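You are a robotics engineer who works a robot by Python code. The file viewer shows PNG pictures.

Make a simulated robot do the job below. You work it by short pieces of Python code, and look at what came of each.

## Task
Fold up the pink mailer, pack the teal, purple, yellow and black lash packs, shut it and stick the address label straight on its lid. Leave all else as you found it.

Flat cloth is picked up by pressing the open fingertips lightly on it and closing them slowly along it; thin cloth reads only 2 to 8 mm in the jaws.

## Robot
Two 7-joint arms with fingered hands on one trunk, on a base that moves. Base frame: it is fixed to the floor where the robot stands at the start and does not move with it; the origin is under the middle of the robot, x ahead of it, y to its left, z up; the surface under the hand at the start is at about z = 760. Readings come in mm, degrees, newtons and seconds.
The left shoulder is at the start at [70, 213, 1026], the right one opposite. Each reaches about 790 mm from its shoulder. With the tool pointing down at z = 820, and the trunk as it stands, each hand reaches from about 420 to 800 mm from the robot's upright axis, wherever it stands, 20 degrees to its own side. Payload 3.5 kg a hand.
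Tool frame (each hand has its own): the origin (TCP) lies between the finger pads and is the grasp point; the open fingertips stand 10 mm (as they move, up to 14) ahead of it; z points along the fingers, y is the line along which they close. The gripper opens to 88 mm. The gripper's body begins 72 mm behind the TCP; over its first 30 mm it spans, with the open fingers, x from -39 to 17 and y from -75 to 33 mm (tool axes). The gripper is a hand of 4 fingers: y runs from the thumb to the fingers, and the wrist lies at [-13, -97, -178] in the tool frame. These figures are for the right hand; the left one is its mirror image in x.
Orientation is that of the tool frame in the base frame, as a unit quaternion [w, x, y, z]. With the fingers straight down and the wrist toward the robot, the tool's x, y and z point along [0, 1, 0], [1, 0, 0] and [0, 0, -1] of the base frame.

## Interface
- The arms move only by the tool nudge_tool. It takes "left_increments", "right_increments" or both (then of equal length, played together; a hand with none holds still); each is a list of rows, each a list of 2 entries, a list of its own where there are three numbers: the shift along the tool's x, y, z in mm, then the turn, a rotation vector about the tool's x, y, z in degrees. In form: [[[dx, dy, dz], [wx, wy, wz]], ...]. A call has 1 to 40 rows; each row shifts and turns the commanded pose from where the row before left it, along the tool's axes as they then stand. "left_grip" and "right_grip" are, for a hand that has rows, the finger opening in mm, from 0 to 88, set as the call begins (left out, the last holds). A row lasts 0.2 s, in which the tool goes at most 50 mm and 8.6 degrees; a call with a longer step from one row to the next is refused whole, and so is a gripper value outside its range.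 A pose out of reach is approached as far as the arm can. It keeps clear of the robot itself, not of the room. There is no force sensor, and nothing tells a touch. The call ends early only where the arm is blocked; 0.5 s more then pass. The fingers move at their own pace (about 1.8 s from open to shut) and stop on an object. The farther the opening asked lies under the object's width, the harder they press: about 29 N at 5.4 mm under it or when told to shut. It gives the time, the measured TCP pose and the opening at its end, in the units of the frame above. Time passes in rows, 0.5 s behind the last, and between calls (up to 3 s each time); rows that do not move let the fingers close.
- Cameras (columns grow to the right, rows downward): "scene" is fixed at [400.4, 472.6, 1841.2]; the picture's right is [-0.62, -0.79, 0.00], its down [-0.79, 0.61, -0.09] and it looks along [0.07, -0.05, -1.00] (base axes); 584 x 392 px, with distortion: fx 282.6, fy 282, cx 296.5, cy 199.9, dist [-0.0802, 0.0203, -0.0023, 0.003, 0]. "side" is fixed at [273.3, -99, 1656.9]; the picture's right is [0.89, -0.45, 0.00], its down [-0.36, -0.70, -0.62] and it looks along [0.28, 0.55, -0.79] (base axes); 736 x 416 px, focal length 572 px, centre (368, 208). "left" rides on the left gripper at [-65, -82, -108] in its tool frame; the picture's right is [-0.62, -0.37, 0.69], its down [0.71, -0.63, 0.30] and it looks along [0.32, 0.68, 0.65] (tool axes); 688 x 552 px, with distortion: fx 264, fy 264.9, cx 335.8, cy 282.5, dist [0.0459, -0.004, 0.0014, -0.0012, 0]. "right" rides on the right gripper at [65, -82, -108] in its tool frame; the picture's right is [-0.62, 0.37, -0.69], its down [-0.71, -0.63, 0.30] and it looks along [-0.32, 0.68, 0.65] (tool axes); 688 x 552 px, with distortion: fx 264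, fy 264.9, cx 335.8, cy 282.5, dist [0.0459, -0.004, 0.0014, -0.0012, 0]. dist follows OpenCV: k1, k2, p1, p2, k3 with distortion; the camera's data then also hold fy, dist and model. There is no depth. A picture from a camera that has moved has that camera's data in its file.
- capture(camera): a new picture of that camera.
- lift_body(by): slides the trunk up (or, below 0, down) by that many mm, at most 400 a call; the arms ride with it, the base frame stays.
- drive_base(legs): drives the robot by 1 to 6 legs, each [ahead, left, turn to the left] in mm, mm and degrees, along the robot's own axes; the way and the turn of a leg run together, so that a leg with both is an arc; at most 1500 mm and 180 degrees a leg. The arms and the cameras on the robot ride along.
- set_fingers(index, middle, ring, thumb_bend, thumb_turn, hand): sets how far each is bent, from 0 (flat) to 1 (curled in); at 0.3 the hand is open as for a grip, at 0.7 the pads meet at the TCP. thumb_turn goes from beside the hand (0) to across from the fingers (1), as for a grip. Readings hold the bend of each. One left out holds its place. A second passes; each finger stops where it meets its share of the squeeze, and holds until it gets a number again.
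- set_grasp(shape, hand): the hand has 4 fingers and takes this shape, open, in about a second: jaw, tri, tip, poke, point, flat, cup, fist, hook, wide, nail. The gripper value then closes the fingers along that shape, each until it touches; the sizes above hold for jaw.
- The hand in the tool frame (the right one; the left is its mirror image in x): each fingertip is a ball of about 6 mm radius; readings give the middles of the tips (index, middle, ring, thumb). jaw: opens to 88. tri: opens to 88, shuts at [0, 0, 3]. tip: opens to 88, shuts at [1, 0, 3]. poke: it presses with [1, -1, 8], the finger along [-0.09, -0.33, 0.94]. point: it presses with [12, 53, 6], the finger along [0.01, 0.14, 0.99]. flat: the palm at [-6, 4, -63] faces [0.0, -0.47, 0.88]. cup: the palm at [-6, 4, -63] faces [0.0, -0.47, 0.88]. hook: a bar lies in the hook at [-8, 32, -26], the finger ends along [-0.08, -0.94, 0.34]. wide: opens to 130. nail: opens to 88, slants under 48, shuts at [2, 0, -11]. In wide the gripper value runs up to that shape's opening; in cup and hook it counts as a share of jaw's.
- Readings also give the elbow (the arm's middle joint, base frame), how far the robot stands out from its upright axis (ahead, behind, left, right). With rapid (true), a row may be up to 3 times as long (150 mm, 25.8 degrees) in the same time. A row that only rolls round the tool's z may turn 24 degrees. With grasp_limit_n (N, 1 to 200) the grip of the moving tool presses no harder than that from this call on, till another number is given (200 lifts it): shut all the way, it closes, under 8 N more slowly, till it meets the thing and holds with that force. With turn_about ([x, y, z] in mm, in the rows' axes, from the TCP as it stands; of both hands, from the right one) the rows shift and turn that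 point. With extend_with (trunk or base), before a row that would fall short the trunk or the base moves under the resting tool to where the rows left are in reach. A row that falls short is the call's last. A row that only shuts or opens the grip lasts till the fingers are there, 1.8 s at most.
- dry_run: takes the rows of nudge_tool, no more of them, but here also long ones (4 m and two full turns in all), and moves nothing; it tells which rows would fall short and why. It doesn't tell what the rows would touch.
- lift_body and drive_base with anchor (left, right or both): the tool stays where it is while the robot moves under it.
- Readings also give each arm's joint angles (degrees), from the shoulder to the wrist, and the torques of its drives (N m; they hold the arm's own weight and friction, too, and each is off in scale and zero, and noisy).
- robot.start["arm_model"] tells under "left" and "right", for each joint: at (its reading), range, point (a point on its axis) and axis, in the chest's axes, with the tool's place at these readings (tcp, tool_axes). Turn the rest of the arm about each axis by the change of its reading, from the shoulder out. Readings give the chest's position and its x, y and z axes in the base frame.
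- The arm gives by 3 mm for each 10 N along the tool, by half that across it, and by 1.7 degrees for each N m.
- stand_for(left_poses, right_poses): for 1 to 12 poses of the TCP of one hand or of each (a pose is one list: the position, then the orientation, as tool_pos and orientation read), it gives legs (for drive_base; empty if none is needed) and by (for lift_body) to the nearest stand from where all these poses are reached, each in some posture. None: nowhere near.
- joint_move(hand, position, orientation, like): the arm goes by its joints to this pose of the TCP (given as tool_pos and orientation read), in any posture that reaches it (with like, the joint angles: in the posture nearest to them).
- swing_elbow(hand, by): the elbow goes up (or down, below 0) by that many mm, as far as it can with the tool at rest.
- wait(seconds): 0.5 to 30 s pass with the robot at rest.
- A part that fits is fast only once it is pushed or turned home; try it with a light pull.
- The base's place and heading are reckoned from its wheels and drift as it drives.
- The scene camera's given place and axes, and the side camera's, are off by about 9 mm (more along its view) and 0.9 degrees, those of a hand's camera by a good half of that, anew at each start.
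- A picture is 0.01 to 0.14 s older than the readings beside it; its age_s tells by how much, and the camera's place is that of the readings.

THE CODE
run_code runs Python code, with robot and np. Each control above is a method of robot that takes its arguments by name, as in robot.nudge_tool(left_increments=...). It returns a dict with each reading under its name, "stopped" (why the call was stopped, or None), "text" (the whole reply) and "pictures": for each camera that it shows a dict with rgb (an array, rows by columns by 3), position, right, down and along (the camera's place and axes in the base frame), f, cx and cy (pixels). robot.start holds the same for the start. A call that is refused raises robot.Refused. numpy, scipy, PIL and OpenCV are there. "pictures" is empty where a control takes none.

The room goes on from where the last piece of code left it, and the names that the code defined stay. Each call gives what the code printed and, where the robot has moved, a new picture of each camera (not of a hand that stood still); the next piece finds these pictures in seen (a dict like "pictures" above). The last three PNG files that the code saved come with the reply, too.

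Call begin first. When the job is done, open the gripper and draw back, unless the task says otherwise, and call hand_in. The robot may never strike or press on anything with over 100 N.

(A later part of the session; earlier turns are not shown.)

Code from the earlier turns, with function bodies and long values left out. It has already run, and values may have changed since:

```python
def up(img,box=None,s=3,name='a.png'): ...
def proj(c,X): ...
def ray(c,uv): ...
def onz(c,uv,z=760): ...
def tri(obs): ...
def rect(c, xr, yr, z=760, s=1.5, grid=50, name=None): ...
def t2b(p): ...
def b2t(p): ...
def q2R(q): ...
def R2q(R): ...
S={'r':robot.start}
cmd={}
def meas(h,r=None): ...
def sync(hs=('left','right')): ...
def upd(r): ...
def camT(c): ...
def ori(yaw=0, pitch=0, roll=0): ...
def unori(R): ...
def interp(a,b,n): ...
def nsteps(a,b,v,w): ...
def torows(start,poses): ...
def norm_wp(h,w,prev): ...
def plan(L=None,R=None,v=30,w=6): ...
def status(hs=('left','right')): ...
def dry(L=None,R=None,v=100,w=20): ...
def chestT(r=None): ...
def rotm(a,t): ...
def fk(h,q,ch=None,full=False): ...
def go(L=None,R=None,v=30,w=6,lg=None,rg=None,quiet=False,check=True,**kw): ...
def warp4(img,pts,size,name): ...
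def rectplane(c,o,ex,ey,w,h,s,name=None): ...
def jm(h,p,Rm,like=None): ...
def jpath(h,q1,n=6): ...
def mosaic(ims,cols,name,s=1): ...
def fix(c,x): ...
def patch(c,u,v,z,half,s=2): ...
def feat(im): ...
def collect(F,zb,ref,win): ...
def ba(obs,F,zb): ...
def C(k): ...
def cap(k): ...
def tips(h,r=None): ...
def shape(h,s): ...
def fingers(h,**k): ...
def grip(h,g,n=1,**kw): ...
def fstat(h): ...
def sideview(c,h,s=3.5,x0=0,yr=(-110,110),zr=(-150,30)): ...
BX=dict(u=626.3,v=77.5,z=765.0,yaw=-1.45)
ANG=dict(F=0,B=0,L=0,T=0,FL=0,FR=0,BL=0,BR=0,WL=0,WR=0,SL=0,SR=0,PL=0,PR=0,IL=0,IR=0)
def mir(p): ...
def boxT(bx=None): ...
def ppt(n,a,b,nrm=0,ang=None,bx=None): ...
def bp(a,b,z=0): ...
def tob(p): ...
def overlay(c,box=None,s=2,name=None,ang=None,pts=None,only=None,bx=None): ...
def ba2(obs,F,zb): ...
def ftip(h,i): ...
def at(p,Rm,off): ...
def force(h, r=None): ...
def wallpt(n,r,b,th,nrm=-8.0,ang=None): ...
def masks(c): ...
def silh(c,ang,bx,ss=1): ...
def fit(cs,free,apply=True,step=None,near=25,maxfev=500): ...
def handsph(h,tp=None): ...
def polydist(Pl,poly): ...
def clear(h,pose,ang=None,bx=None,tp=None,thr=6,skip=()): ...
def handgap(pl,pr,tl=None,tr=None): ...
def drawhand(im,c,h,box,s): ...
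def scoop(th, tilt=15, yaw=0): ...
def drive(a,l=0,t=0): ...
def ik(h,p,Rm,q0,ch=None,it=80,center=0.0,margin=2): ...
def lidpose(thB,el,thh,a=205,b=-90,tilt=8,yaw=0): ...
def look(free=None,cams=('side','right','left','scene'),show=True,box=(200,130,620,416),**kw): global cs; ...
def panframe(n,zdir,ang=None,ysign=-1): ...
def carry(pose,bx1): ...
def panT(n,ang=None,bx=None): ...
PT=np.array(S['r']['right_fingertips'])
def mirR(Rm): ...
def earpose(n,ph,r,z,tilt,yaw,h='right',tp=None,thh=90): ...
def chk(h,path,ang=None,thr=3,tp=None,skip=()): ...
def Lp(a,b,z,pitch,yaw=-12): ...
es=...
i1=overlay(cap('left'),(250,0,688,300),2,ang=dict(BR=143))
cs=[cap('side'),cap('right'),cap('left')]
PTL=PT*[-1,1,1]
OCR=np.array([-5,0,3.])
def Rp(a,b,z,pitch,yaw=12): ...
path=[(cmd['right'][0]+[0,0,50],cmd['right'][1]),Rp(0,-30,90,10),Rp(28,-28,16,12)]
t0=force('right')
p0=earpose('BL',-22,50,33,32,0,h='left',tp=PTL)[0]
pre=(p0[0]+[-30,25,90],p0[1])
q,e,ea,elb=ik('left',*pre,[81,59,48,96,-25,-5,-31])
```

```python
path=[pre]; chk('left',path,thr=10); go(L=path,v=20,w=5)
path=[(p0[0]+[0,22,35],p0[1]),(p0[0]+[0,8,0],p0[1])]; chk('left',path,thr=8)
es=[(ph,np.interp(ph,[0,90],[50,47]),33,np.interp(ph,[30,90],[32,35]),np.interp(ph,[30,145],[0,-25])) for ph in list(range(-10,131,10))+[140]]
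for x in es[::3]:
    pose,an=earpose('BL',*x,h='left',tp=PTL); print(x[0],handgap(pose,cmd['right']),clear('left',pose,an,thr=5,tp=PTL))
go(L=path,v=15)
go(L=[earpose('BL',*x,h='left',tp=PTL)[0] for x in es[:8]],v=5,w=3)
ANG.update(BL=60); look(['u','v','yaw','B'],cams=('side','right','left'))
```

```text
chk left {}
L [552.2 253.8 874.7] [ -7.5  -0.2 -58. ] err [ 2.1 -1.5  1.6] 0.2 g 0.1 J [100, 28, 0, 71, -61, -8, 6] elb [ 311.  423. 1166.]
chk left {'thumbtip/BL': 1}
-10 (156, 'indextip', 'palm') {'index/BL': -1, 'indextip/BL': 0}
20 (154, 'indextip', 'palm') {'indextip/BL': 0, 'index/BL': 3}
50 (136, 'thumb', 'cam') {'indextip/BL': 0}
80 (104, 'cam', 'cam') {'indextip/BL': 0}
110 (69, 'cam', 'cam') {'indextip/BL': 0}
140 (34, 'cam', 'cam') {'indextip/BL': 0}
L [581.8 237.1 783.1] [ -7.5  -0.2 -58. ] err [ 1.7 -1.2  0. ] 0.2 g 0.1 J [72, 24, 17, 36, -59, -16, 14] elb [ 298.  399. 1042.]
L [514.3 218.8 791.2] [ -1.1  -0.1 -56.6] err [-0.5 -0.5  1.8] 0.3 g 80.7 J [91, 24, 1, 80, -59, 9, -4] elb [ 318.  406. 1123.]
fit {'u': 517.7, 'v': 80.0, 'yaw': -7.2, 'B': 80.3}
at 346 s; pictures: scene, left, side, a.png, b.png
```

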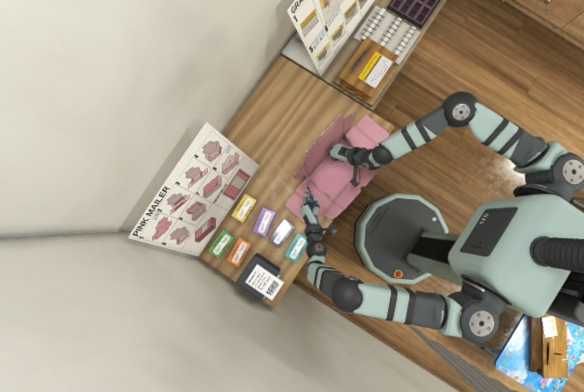

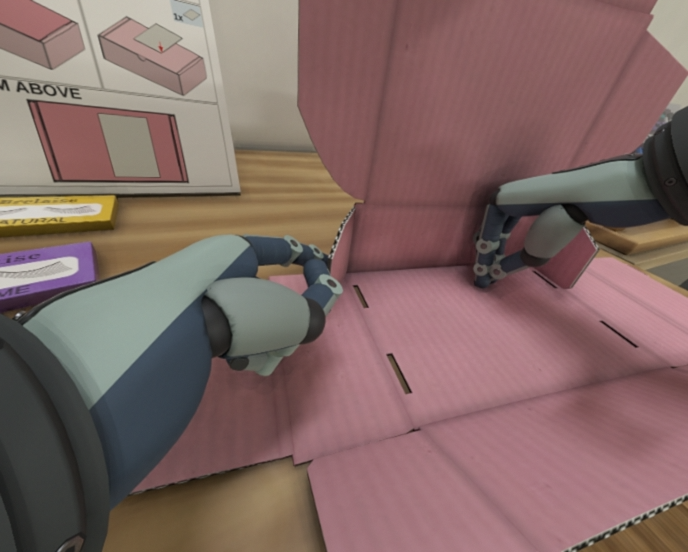

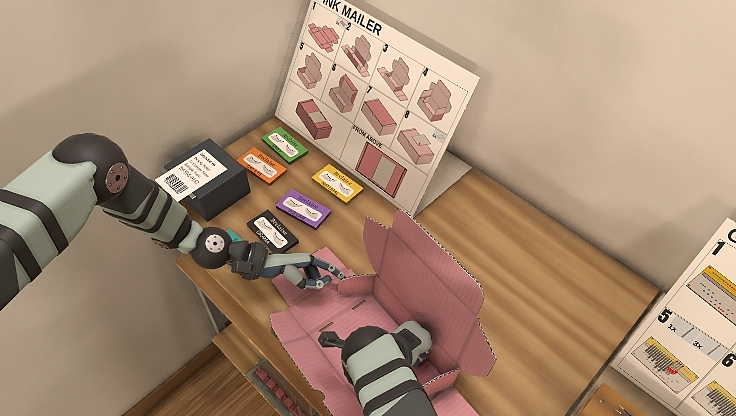

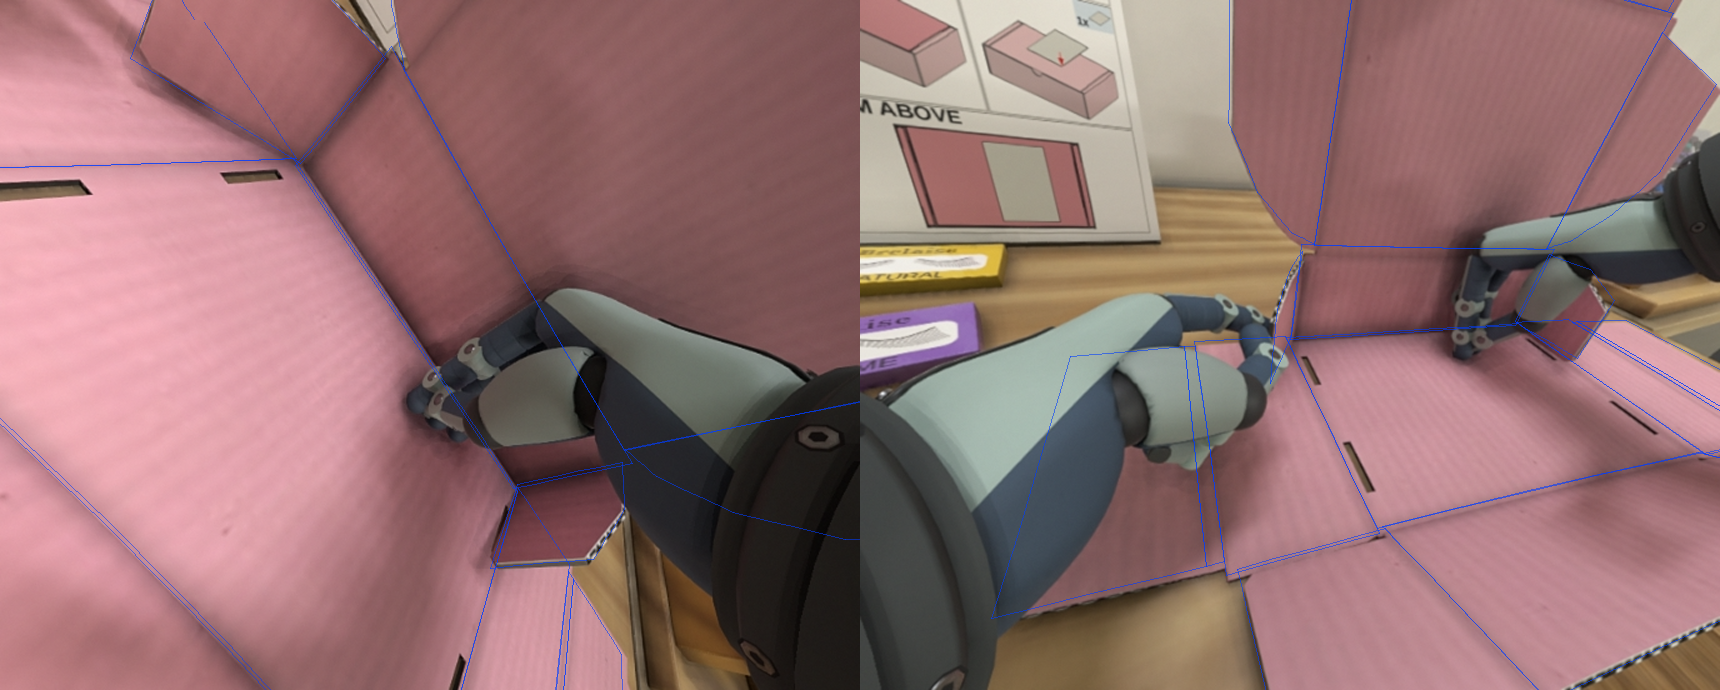

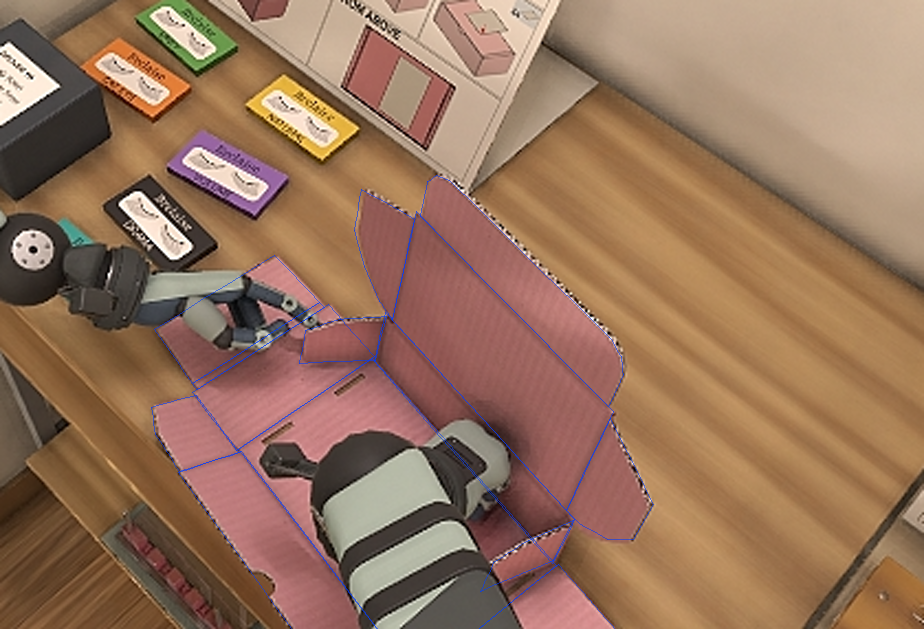

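```python
go(L=[earpose('BL',*x,h='left',tp=PTL)[0] for x in es[8:]],v=5,w=3); upd(robot.wait(seconds=2))
go(L=[earpose('BL',*x,h='left',tp=PTL)[0] for x in es[8:-1][::-1]],v=7,w=3,quiet=True)
go(L=[cmd['left'][0]+[-15,25,25]],v=10)
go(R=[Rp(31,-28,1,8),Rp(29,-28,16,12),Rp(5,-30,90,10)],v=10)
ANG.update(BL=97); look(['u','v','yaw','B','F'],cams=('side','right','left'))
```

```text
L [511.5 138.8 793. ] [ 16.9  -0.3 -55. ] err [ 0.4 -2.3  1.4] 0.4 g 0.1 J [95, 17, 12, 99, -43, 41, -3] elb [ 334.  362. 1144.]
L [496.4 232.9 819.4] [  1.7  -0.4 -55.8] err [ 0.5 -1.6  1.8] 0.5 g 0.0 J [100, 27, -3, 93, -59, 12, -9] elb [ 313.  419. 1162.]
R [520.8  54.  853.4] [ 3.9 10.2  0.5] err [ 2.8 -0.5 -2.6] 1.0 g 0.0 J [102, 10, 59, 101, 55, 41, -6] elb [ 342. -168. 1191.]
fit {'u': 517.7, 'v': 79.7, 'yaw': -7.4, 'B': 85.2, 'F': 32.9}
at 361 s; pictures: scene, right, left, side, a.png, b.png
```

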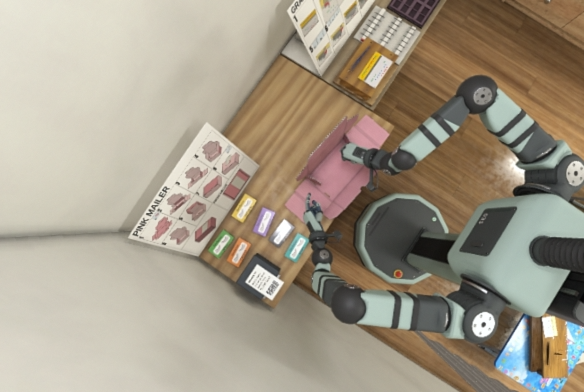

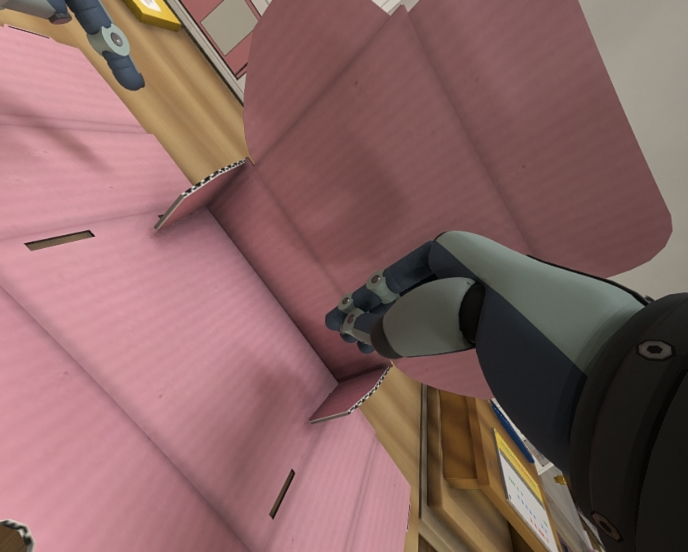

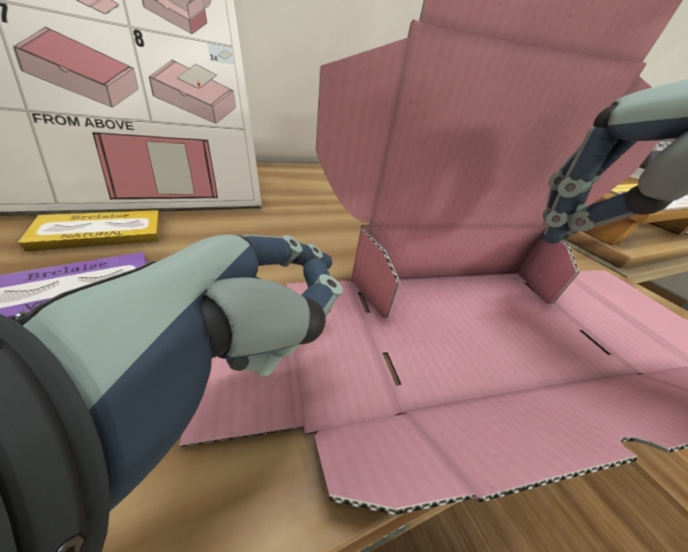

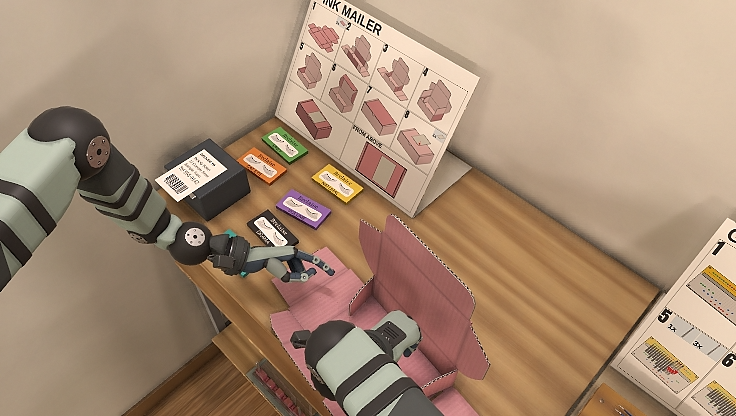

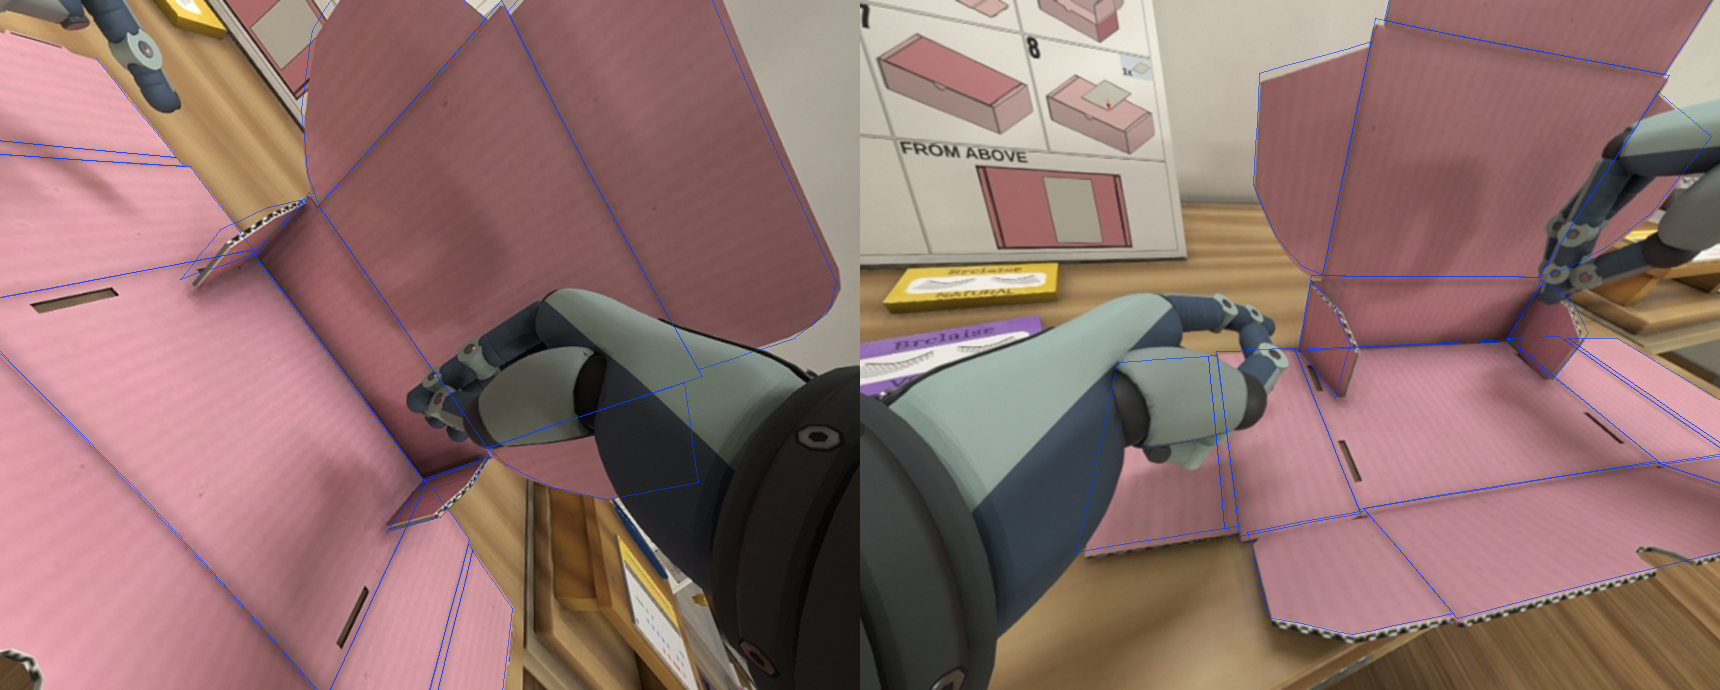

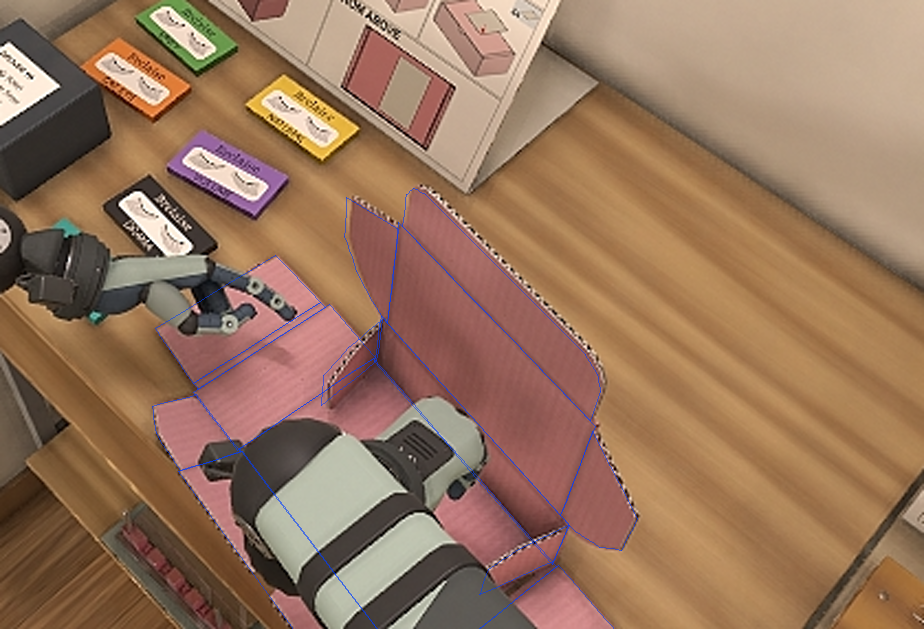

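```python
ANG.update(BL=101,BR=101)
go(L=[cmd['left'][0]+[-10,10,50],([420,230,890],ori(-30,20))],v=20,quiet=True)
shape('left','nail'); grip('left',44,3); fingers('left',index=0.93); upd(robot.wait(seconds=1)); fstat('left')
TOL=np.array([-0.3,-29.4,-11.5])
HR=Rp(24,-35,-3,0,28)
def fpose(th,b=55,yaw=-25):
    return at(wallpt('F',np.interp(th,[30,90],[56,50]),b,th),ori(BX['yaw']+yaw,np.interp(th,[30,90,140],[25,15,10])),TOL)
q=S['r']['left_joint angles']
for th in (20,33,60,90,115,138):
    pose=fpose(th); q,e,ea,elb=ik('left',*pose,q); print(th,np.round(pose[0]),np.round(q),round(e),clear('left',pose,dict(F=max(th,33)),thr=6),clear('right',HR,dict(F=max(th,33)),skip=('floor','table'),thr=10),handgap(pose,HR))
```

```text
left fingers 16.4 [0.93, 0.93, 0.95, 0.38, 1.0] [[-4.2, -10.7, -38.3], [7.2, -2.2, -38.9], [21.7, -6.7, -46.3], [-1.0, -28.1, -11.5]]
20 [432. 133. 777.] [ 92.   8.   5. 111. -63.  53. -84.] 0 {'indextip/F': 4, 'index/F': 5} {'palm/B': 0, 'middle/B': 8, 'ring/B': 2, 'palm/L': -1, 'middle/L': 8, 'ring/L': 1} (25, 'palm', 'cam')
33 [436. 133. 788.] [ 96.   8.   5. 113. -59.  53. -81.] 0 {'thumb/F': 2, 'thumbtip/F': -1} {'palm/B': 0, 'middle/B': 8, 'ring/B': 2, 'palm/L': -1, 'middle/L': 8, 'ring/L': 1} (20, 'palm', 'cam')
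60 [454. 130. 804.] [105.   8.   9. 114. -38.  49. -63.] 0 {'thumb/F': 5, 'thumbtip/F': -1} {'palm/B': 0, 'middle/B': 8, 'ring/B': 2, 'palm/L': -1, 'middle/L': 8, 'ring/L': 1} (21, 'palm', 'cam')
90 [479. 127. 809.] [109.   7.  14. 110. -21.  41. -48.] 0 {'thumbtip/F': -1} {'palm/B': 0, 'middle/B': 8, 'ring/B': 2, 'palm/L': -1, 'middle/L': 8, 'ring/L': 1} (32, 'palm', 'cam')
115 [501. 124. 805.] [110.   5.  15. 105. -15.  34. -42.] 0 {'thumbtip/F': 0} {'palm/B': 0, 'middle/B': 8, 'ring/B': 2, 'palm/L': -1, 'middle/L': 8, 'ring/L': 1} (36, 'cam', 'cam')
138 [518. 122. 795.] [108.   4.  16.  98. -12.  29. -39.] 0 {'thumbtip/F': 0} {'palm/B': 0, 'middle/B': 8, 'ring/B': 2, 'palm/L': -1, 'middle/L': 8, 'ring/L': 1} (17, 'cam', 'cam')
at 370 s; pictures: scene, left, side
```

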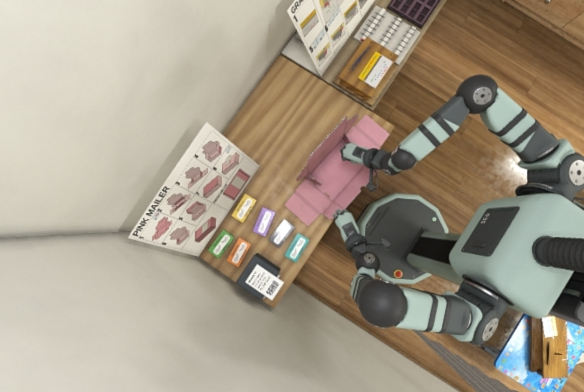

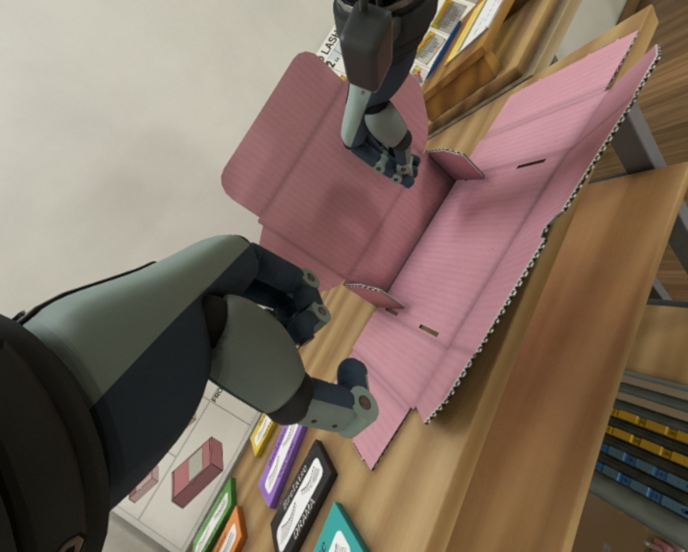

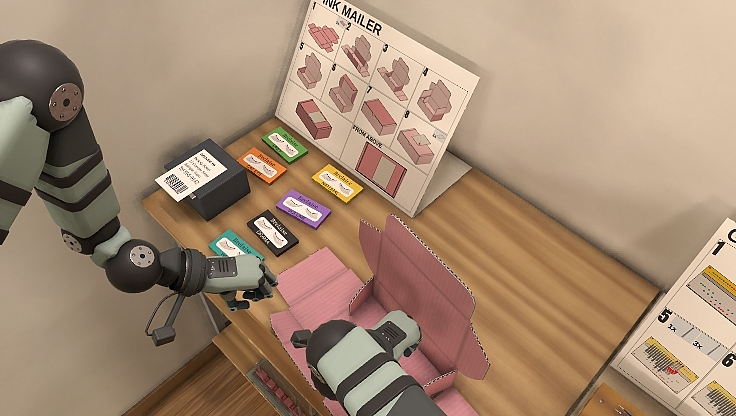

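```python
cmd['right']=(cmd['right'][0]+[2.7,-1.2,-1.3],cmd['right'][1]); cmd['left']=(cmd['left'][0]+[1.2,-1.0,1.2],cmd['left'][1])
go(R=[Rp(10,-38,70,0,32),Rp(18,-38,16,0,32)],v=15); t0=force('right')
go(R=[Rp(18,-38,-5,0,32)],v=3); print(np.round(force('right')-t0,1)); fstat('right')
f25=fpose(25,62); a_=boxT()[0][:,0]
path=[(f25[0]-a_*32+[0,0,60],f25[1]),(f25[0]-a_*28,f25[1]),f25]; chk('left',path)
go(L=path,v=12)
go(L=[fpose(th,62) for th in range(30,91,5)],v=5,w=3)
ANG.update(F=90); look(['u','v','yaw'],cams=('side','right','left'))
```

```text
R [530.   44.6 783.1] [24.   0.1  0.3] err [1.5 0.3 1.1] 0.7 g 0.0 J [94, 14, 51, 88, 27, 23, -44] elb [ 344. -195. 1160.]
R [531.   46.  771.1] [23.8  0.7  0.4] err [ 2.5  1.8 10.1] 1.1 g 0.0 J [92, 14, 50, 86, 25, 23, -45] elb [ 341. -189. 1152.]
[-7.8 -1.6 -4.5  0.5  1.  -1.  -0.2]
right jaw 0.0 [0.72, 0.72, 0.71, 0.75, 1.0] [[4.7, -3.3, 1.2], [-8.2, 0.9, 0.9], [-23.1, 3.0, 0.1], [-1.0, 1.8, 0.4]]
chk left {}
L [433.6 139.6 783.1] [-32.5  24.6  -0. ] err [-0.4 -0.4  1.8] 0.4 g 16.4 J [93, 13, 8, 112, -60, 51, -87] elb [ 339.  345. 1145.]
L [477.2 135.3 808.8] [-32.3  14.7  -0. ] err [-3.   1.3  0.3] 0.4 g 17.4 J [109, 10, 15, 111, -20, 40, -51] elb [ 334.  330. 1226.]
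fit {'u': 517.0, 'v': 80.5, 'yaw': -8.1}
at 381 s; pictures: scene, right, left, side, a.png, b.png
```

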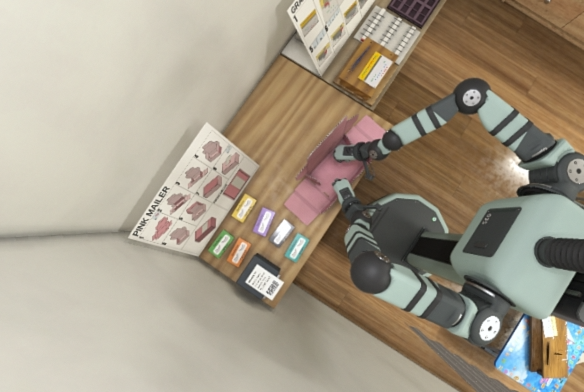

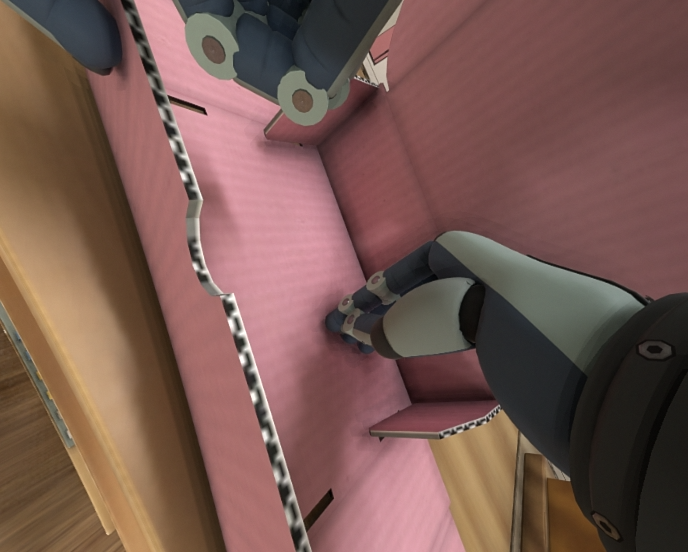

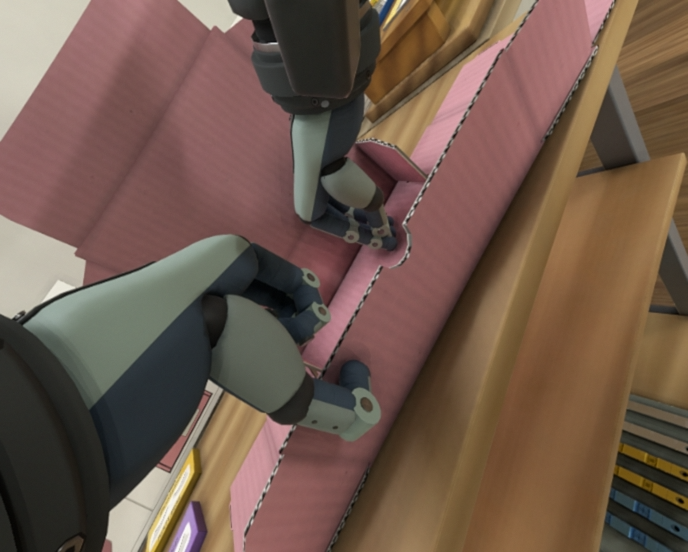

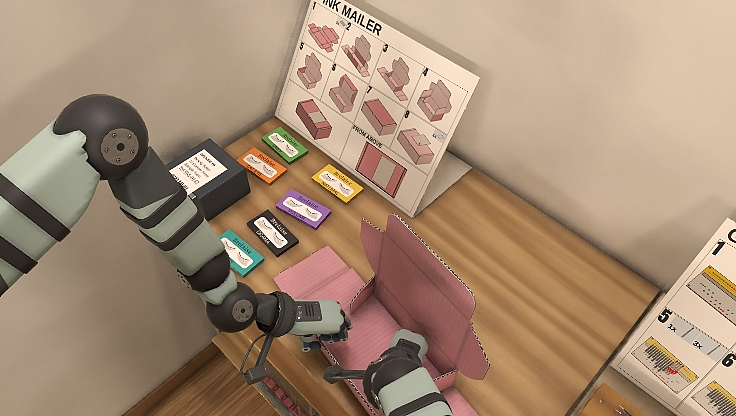

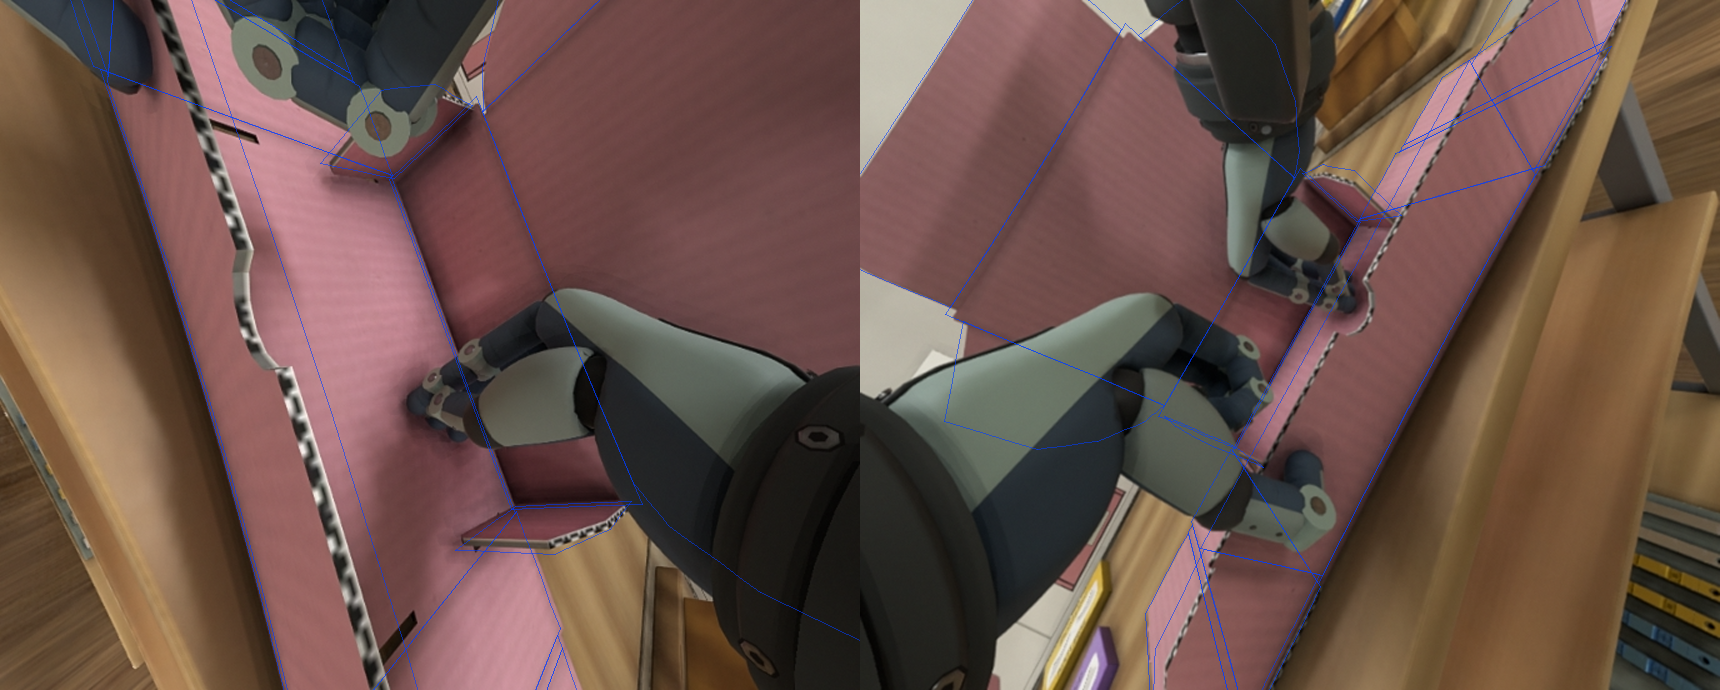

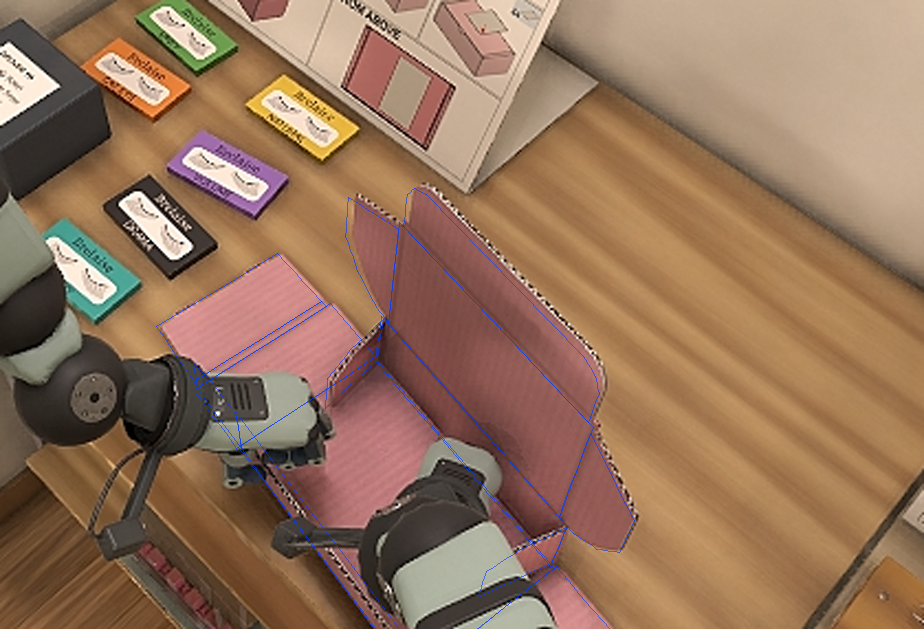

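```python
def edgeang(c,n,e0,e1,uvs,lo=-20,hi=180,nrm=-0.9,key=None):
    best=None
    for th in np.arange(lo,hi,0.5):
        E=proj(c,np.linspace(ppt(n,*e0,nrm,{key or n:th}),ppt(n,*e1,nrm,{key or n:th}),300)); E=E[np.isfinite(E).all(1)]
        if not len(E): continue
        d=np.mean([np.linalg.norm(E-uv,axis=1).min() for uv in np.reshape(uvs,(-1,2))])
        if best is None or d<best[1]: best=(th,round(d,1))
    return best
FE=((-128.7,-106),(-128.7,106))
print(edgeang(cs[2],'F',*FE,[(380,268)]),edgeang(cs[1],'F',*FE,[(228,296)]))
go(L=[fpose(th,62) for th in list(range(95,141,5))+[143]],v=5,w=3); upd(robot.wait(seconds=3))
c1=cap('left'); c2=cap('right')
go(L=[fpose(th,62) for th in range(135,69,-5)],v=6,w=3)
ANG.update(F=90); look(['u','v','yaw'],cams=('side','right','left'))
mosaic([overlay(c2,None,1.25,ang=dict(F=137),only=['F','floor']),overlay(c1,None,1.25,ang=dict(F=137),only=['F','floor'])],2,'b.png')
```

```text
(np.float64(166.0), np.float64(0.3)) (np.float64(85.5), np.float64(1.0))
L [519.4 128.6 795.2] [-33.1   9.5  -0.2] err [-2.8 -0.8  3.7] 0.5 g 17.9 J [107, 7, 18, 98, -11, 27, -42] elb [ 336.  309. 1220.]
L [462.9 136.9 808. ] [-33.1  18.1  -0.3] err [-0.2 -0.6  1.2] 0.4 g 16.2 J [106, 12, 12, 114, -32, 44, -61] elb [ 337.  336. 1212.]
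fit {'u': 519.6, 'v': 81.5, 'yaw': -9.1}
at 390 s; pictures: scene, left, side, a.png, b.png
```

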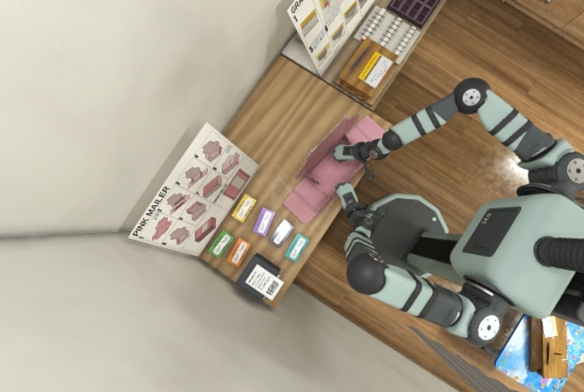

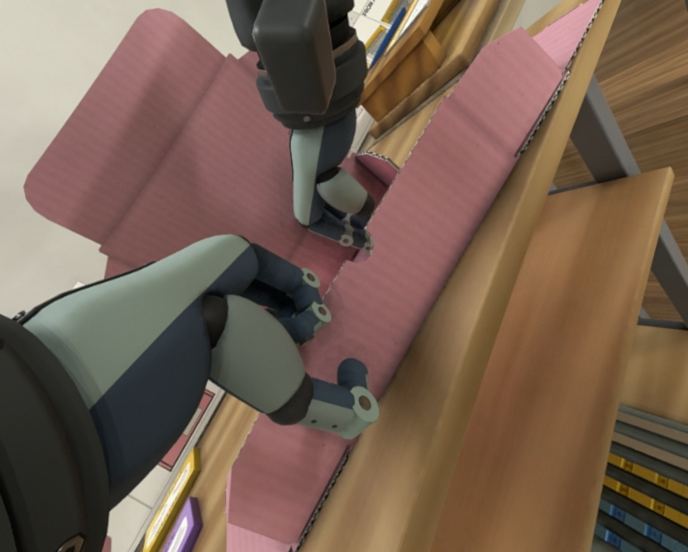

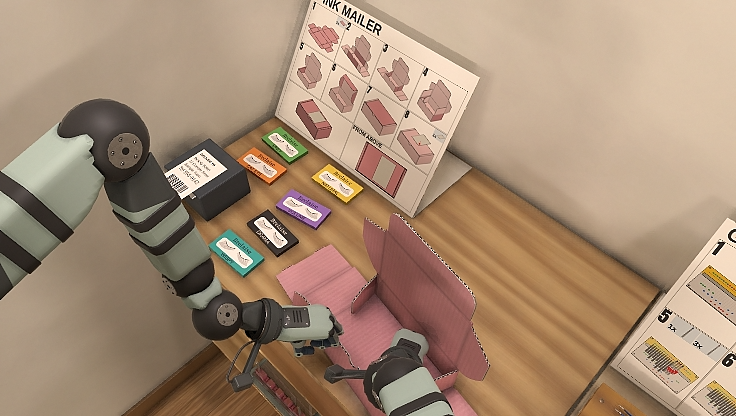

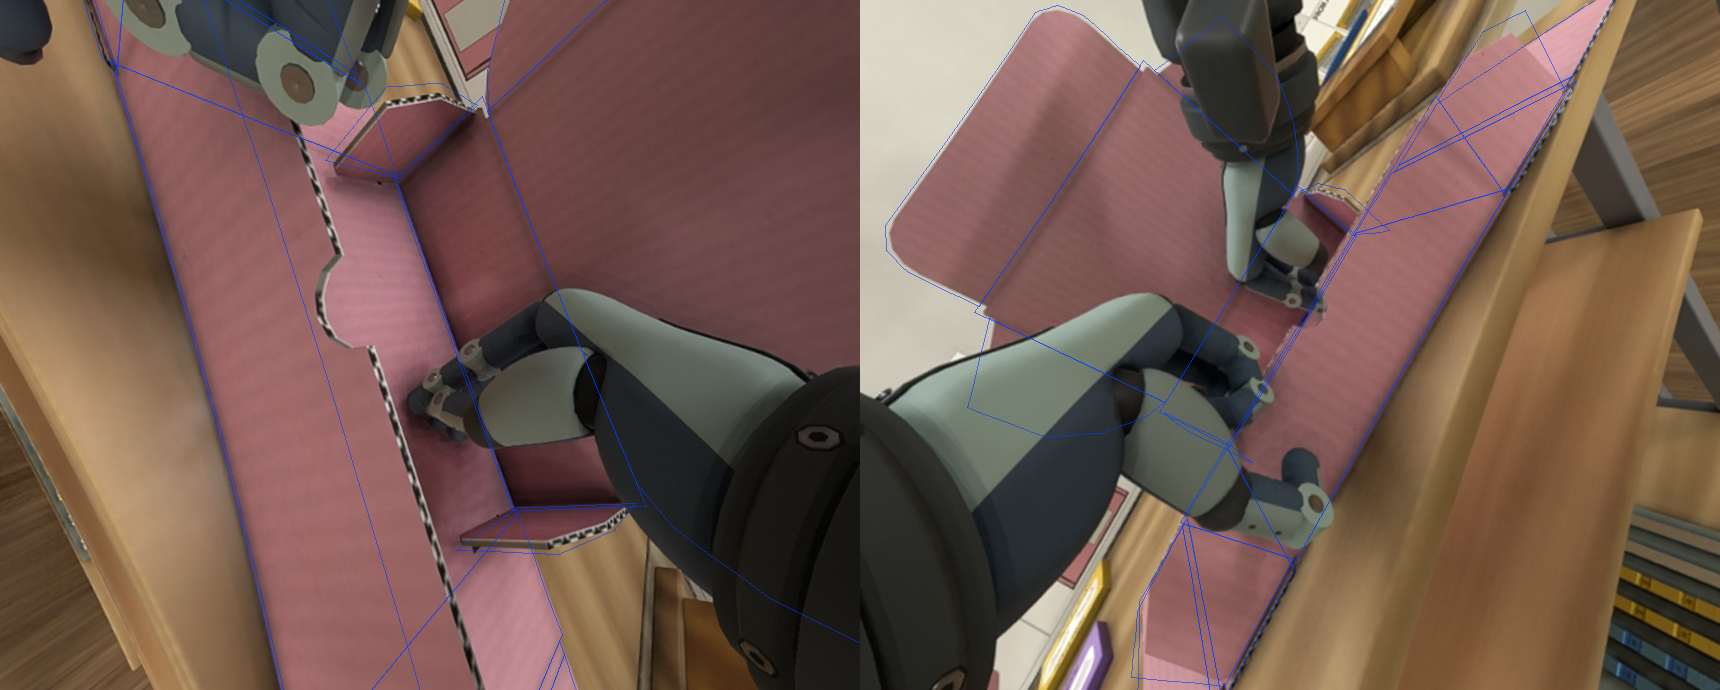

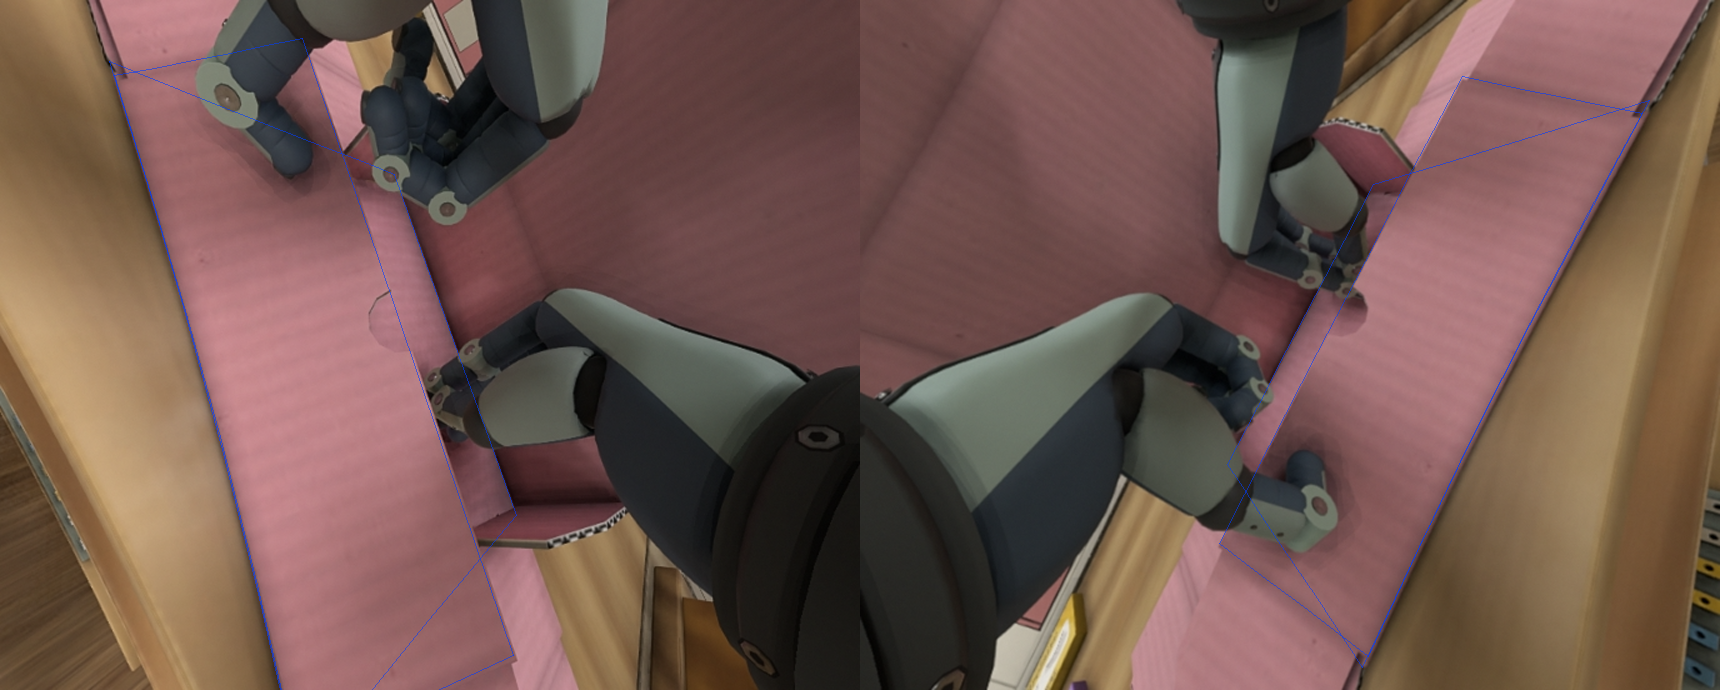

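```python
ANG['F']=edgeang(cs[1],'F',*FE,[(300,282),(244,110)],hi=130)[0]; print(ANG['F'])
go(L=[cmd['left'][0]+[0,0,35],([450,270,900],ori(-50,0))],v=15)
shape('left','point')
def maxang(h,pose,n,rng,skip=('floor','table')):
    for th in rng:
        c_={k:v for k,v in clear(h,pose,{n:th},thr=0,skip=skip).items() if k.endswith('/'+n)}
        if not c_: return th
for p in (-28,-20,-10,-5,0,5): print(p,maxang('right',Rp(-34,-25,6,p,22),'F',range(110,60,-1)),clear('right',Rp(-34,-25,6,p,22),dict(F=60),thr=8,skip=('floor','table')))
def fear(n,ph,h,r=39,z=49,pitch=-12,yaw=50):
    sg=1 if n[1]=='L' else -1
    return at(ppt(n,-65.7-z,sg*(106+r),-8,{n:ph}),ori(BX['yaw']-sg*yaw,pitch),(PTL if h=='left' else PT)[0]),{n:ph}
q=S['r']['left_joint angles']
for ph in (-20,0,45,90,115,140):
    ANG0=ANG['F']; ANG['F']=84
    pose,an=fear('FL',ph,'left'); q,e,ea,elb=ik('left',*pose,q); print(ph,np.round(q),round(e),clear('left',pose,an,tp=PTL,thr=8),handgap(pose,Rp(-34,-25,6,0,22),PTL)); ANG['F']=ANG0
```

```text
104.5
L [449.3 270.  902.6] [-50.1  -0.2  -0.4] err [-0.7 -0.   2.6] 0.5 g 16.2 J [136, 19, -6, 115, -25, -4, -64] elb [ 261.  383. 1334.]
-28 110 {}
-20 109 {}
-10 100 {}
-5 95 {}
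0 90 {}
5 85 {}
-20 [122.  13.  -5. 106. -21.  -7. -69.] 0 {'index/FL': -3, 'indextip/FL': 0} (117, 'index', 'cam')
0 [121.  13.  -5. 103. -21. -10. -68.] 0 {'index/FL': -4, 'indextip/FL': 0} (127, 'index', 'cam')
45 [119.  12.  -2.  96. -20. -13. -64.] 0 {'index/FL': -4, 'indextip/FL': 0} (120, 'index', 'palm')
90 [118.   9.   1.  94. -19. -14. -61.] 0 {'index/FL': -2, 'indextip/FL': 0} (92, 'index', 'palm')
115 [119.   7.   2.  95. -18. -12. -59.] 0 {'index/FL': 0, 'indextip/FL': 0} (76, 'index', 'palm')
140 [119.   6.   3.  97. -17. -10. -58.] 0 {'index/FL': 1, 'indextip/FL': 0} (62, 'index', 'palm')
at 395 s; pictures: scene, left, side
```

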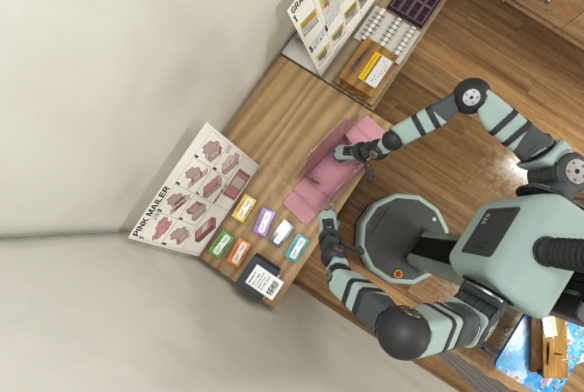

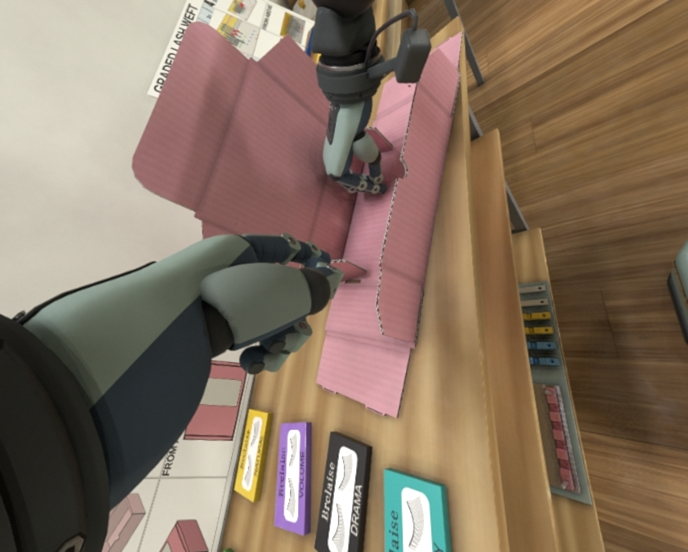

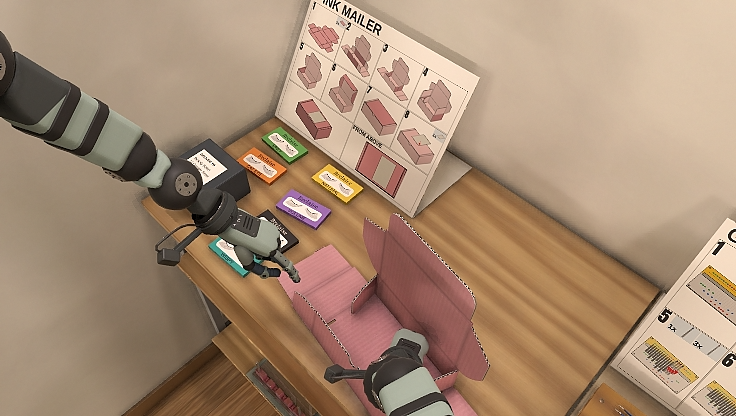

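```python
go(R=[Rp(18,-38,2,0,32),Rp(18,-38,14,0,32)],v=6,quiet=True)
path=[Rp(0,-30,14,-8,26),Rp(-34,-25,14,-20,22)]; chk('right',path,thr=3)
go(R=path,v=10,w=4); t0=force('right')
go(R=[Rp(-34,-25,0,-20,22)],v=4,quiet=True)
go(R=[Rp(-34,-25,-1.5,p,22) for p in range(-16,5,4)],v=3,w=2.5); print(np.round(force('right')-t0,1),np.round(tob(tips('right')),1).tolist())
upd(robot.wait(seconds=1)); fstat('left')
ANG['F']=86; look(['u','v','yaw'],cams=('side','right','left'))
```

```text
chk right {}
R [482.9  68.9 780.6] [ 12.  -19.8   0.1] err [1.  1.6 0.8] 0.9 g 0.0 J [94, 3, 58, 78, 52, 6, -25] elb [ 346. -133. 1162.]
R [481.6  69.  770.7] [12.1  4.1  0.7] err [0.8 1.9 6.2] 1.0 g 0.0 J [92, 8, 51, 97, 38, 41, -19] elb [ 344. -155. 1151.]
[-4.9  0.3 -3.1  0.5  0.4 -0.3 -0.1] [[-39.7, -14.7, 6.5], [-32.0, -26.4, 5.6], [-24.4, -38.8, 7.5], [-32.9, -19.1, 8.0]]
left point 0.0 [0.29, 1.0, 1.0, 0.98, 0.87] [[-12.2, 52.7, -1.3], [7.9, -6.1, -47.7], [20.9, -8.3, -53.5], [-14.6, 24.7, -22.0]]
fit {'u': 521.2, 'v': 80.2, 'yaw': -9.3}
at 403 s; pictures: scene, right, side, a.png, b.png
```

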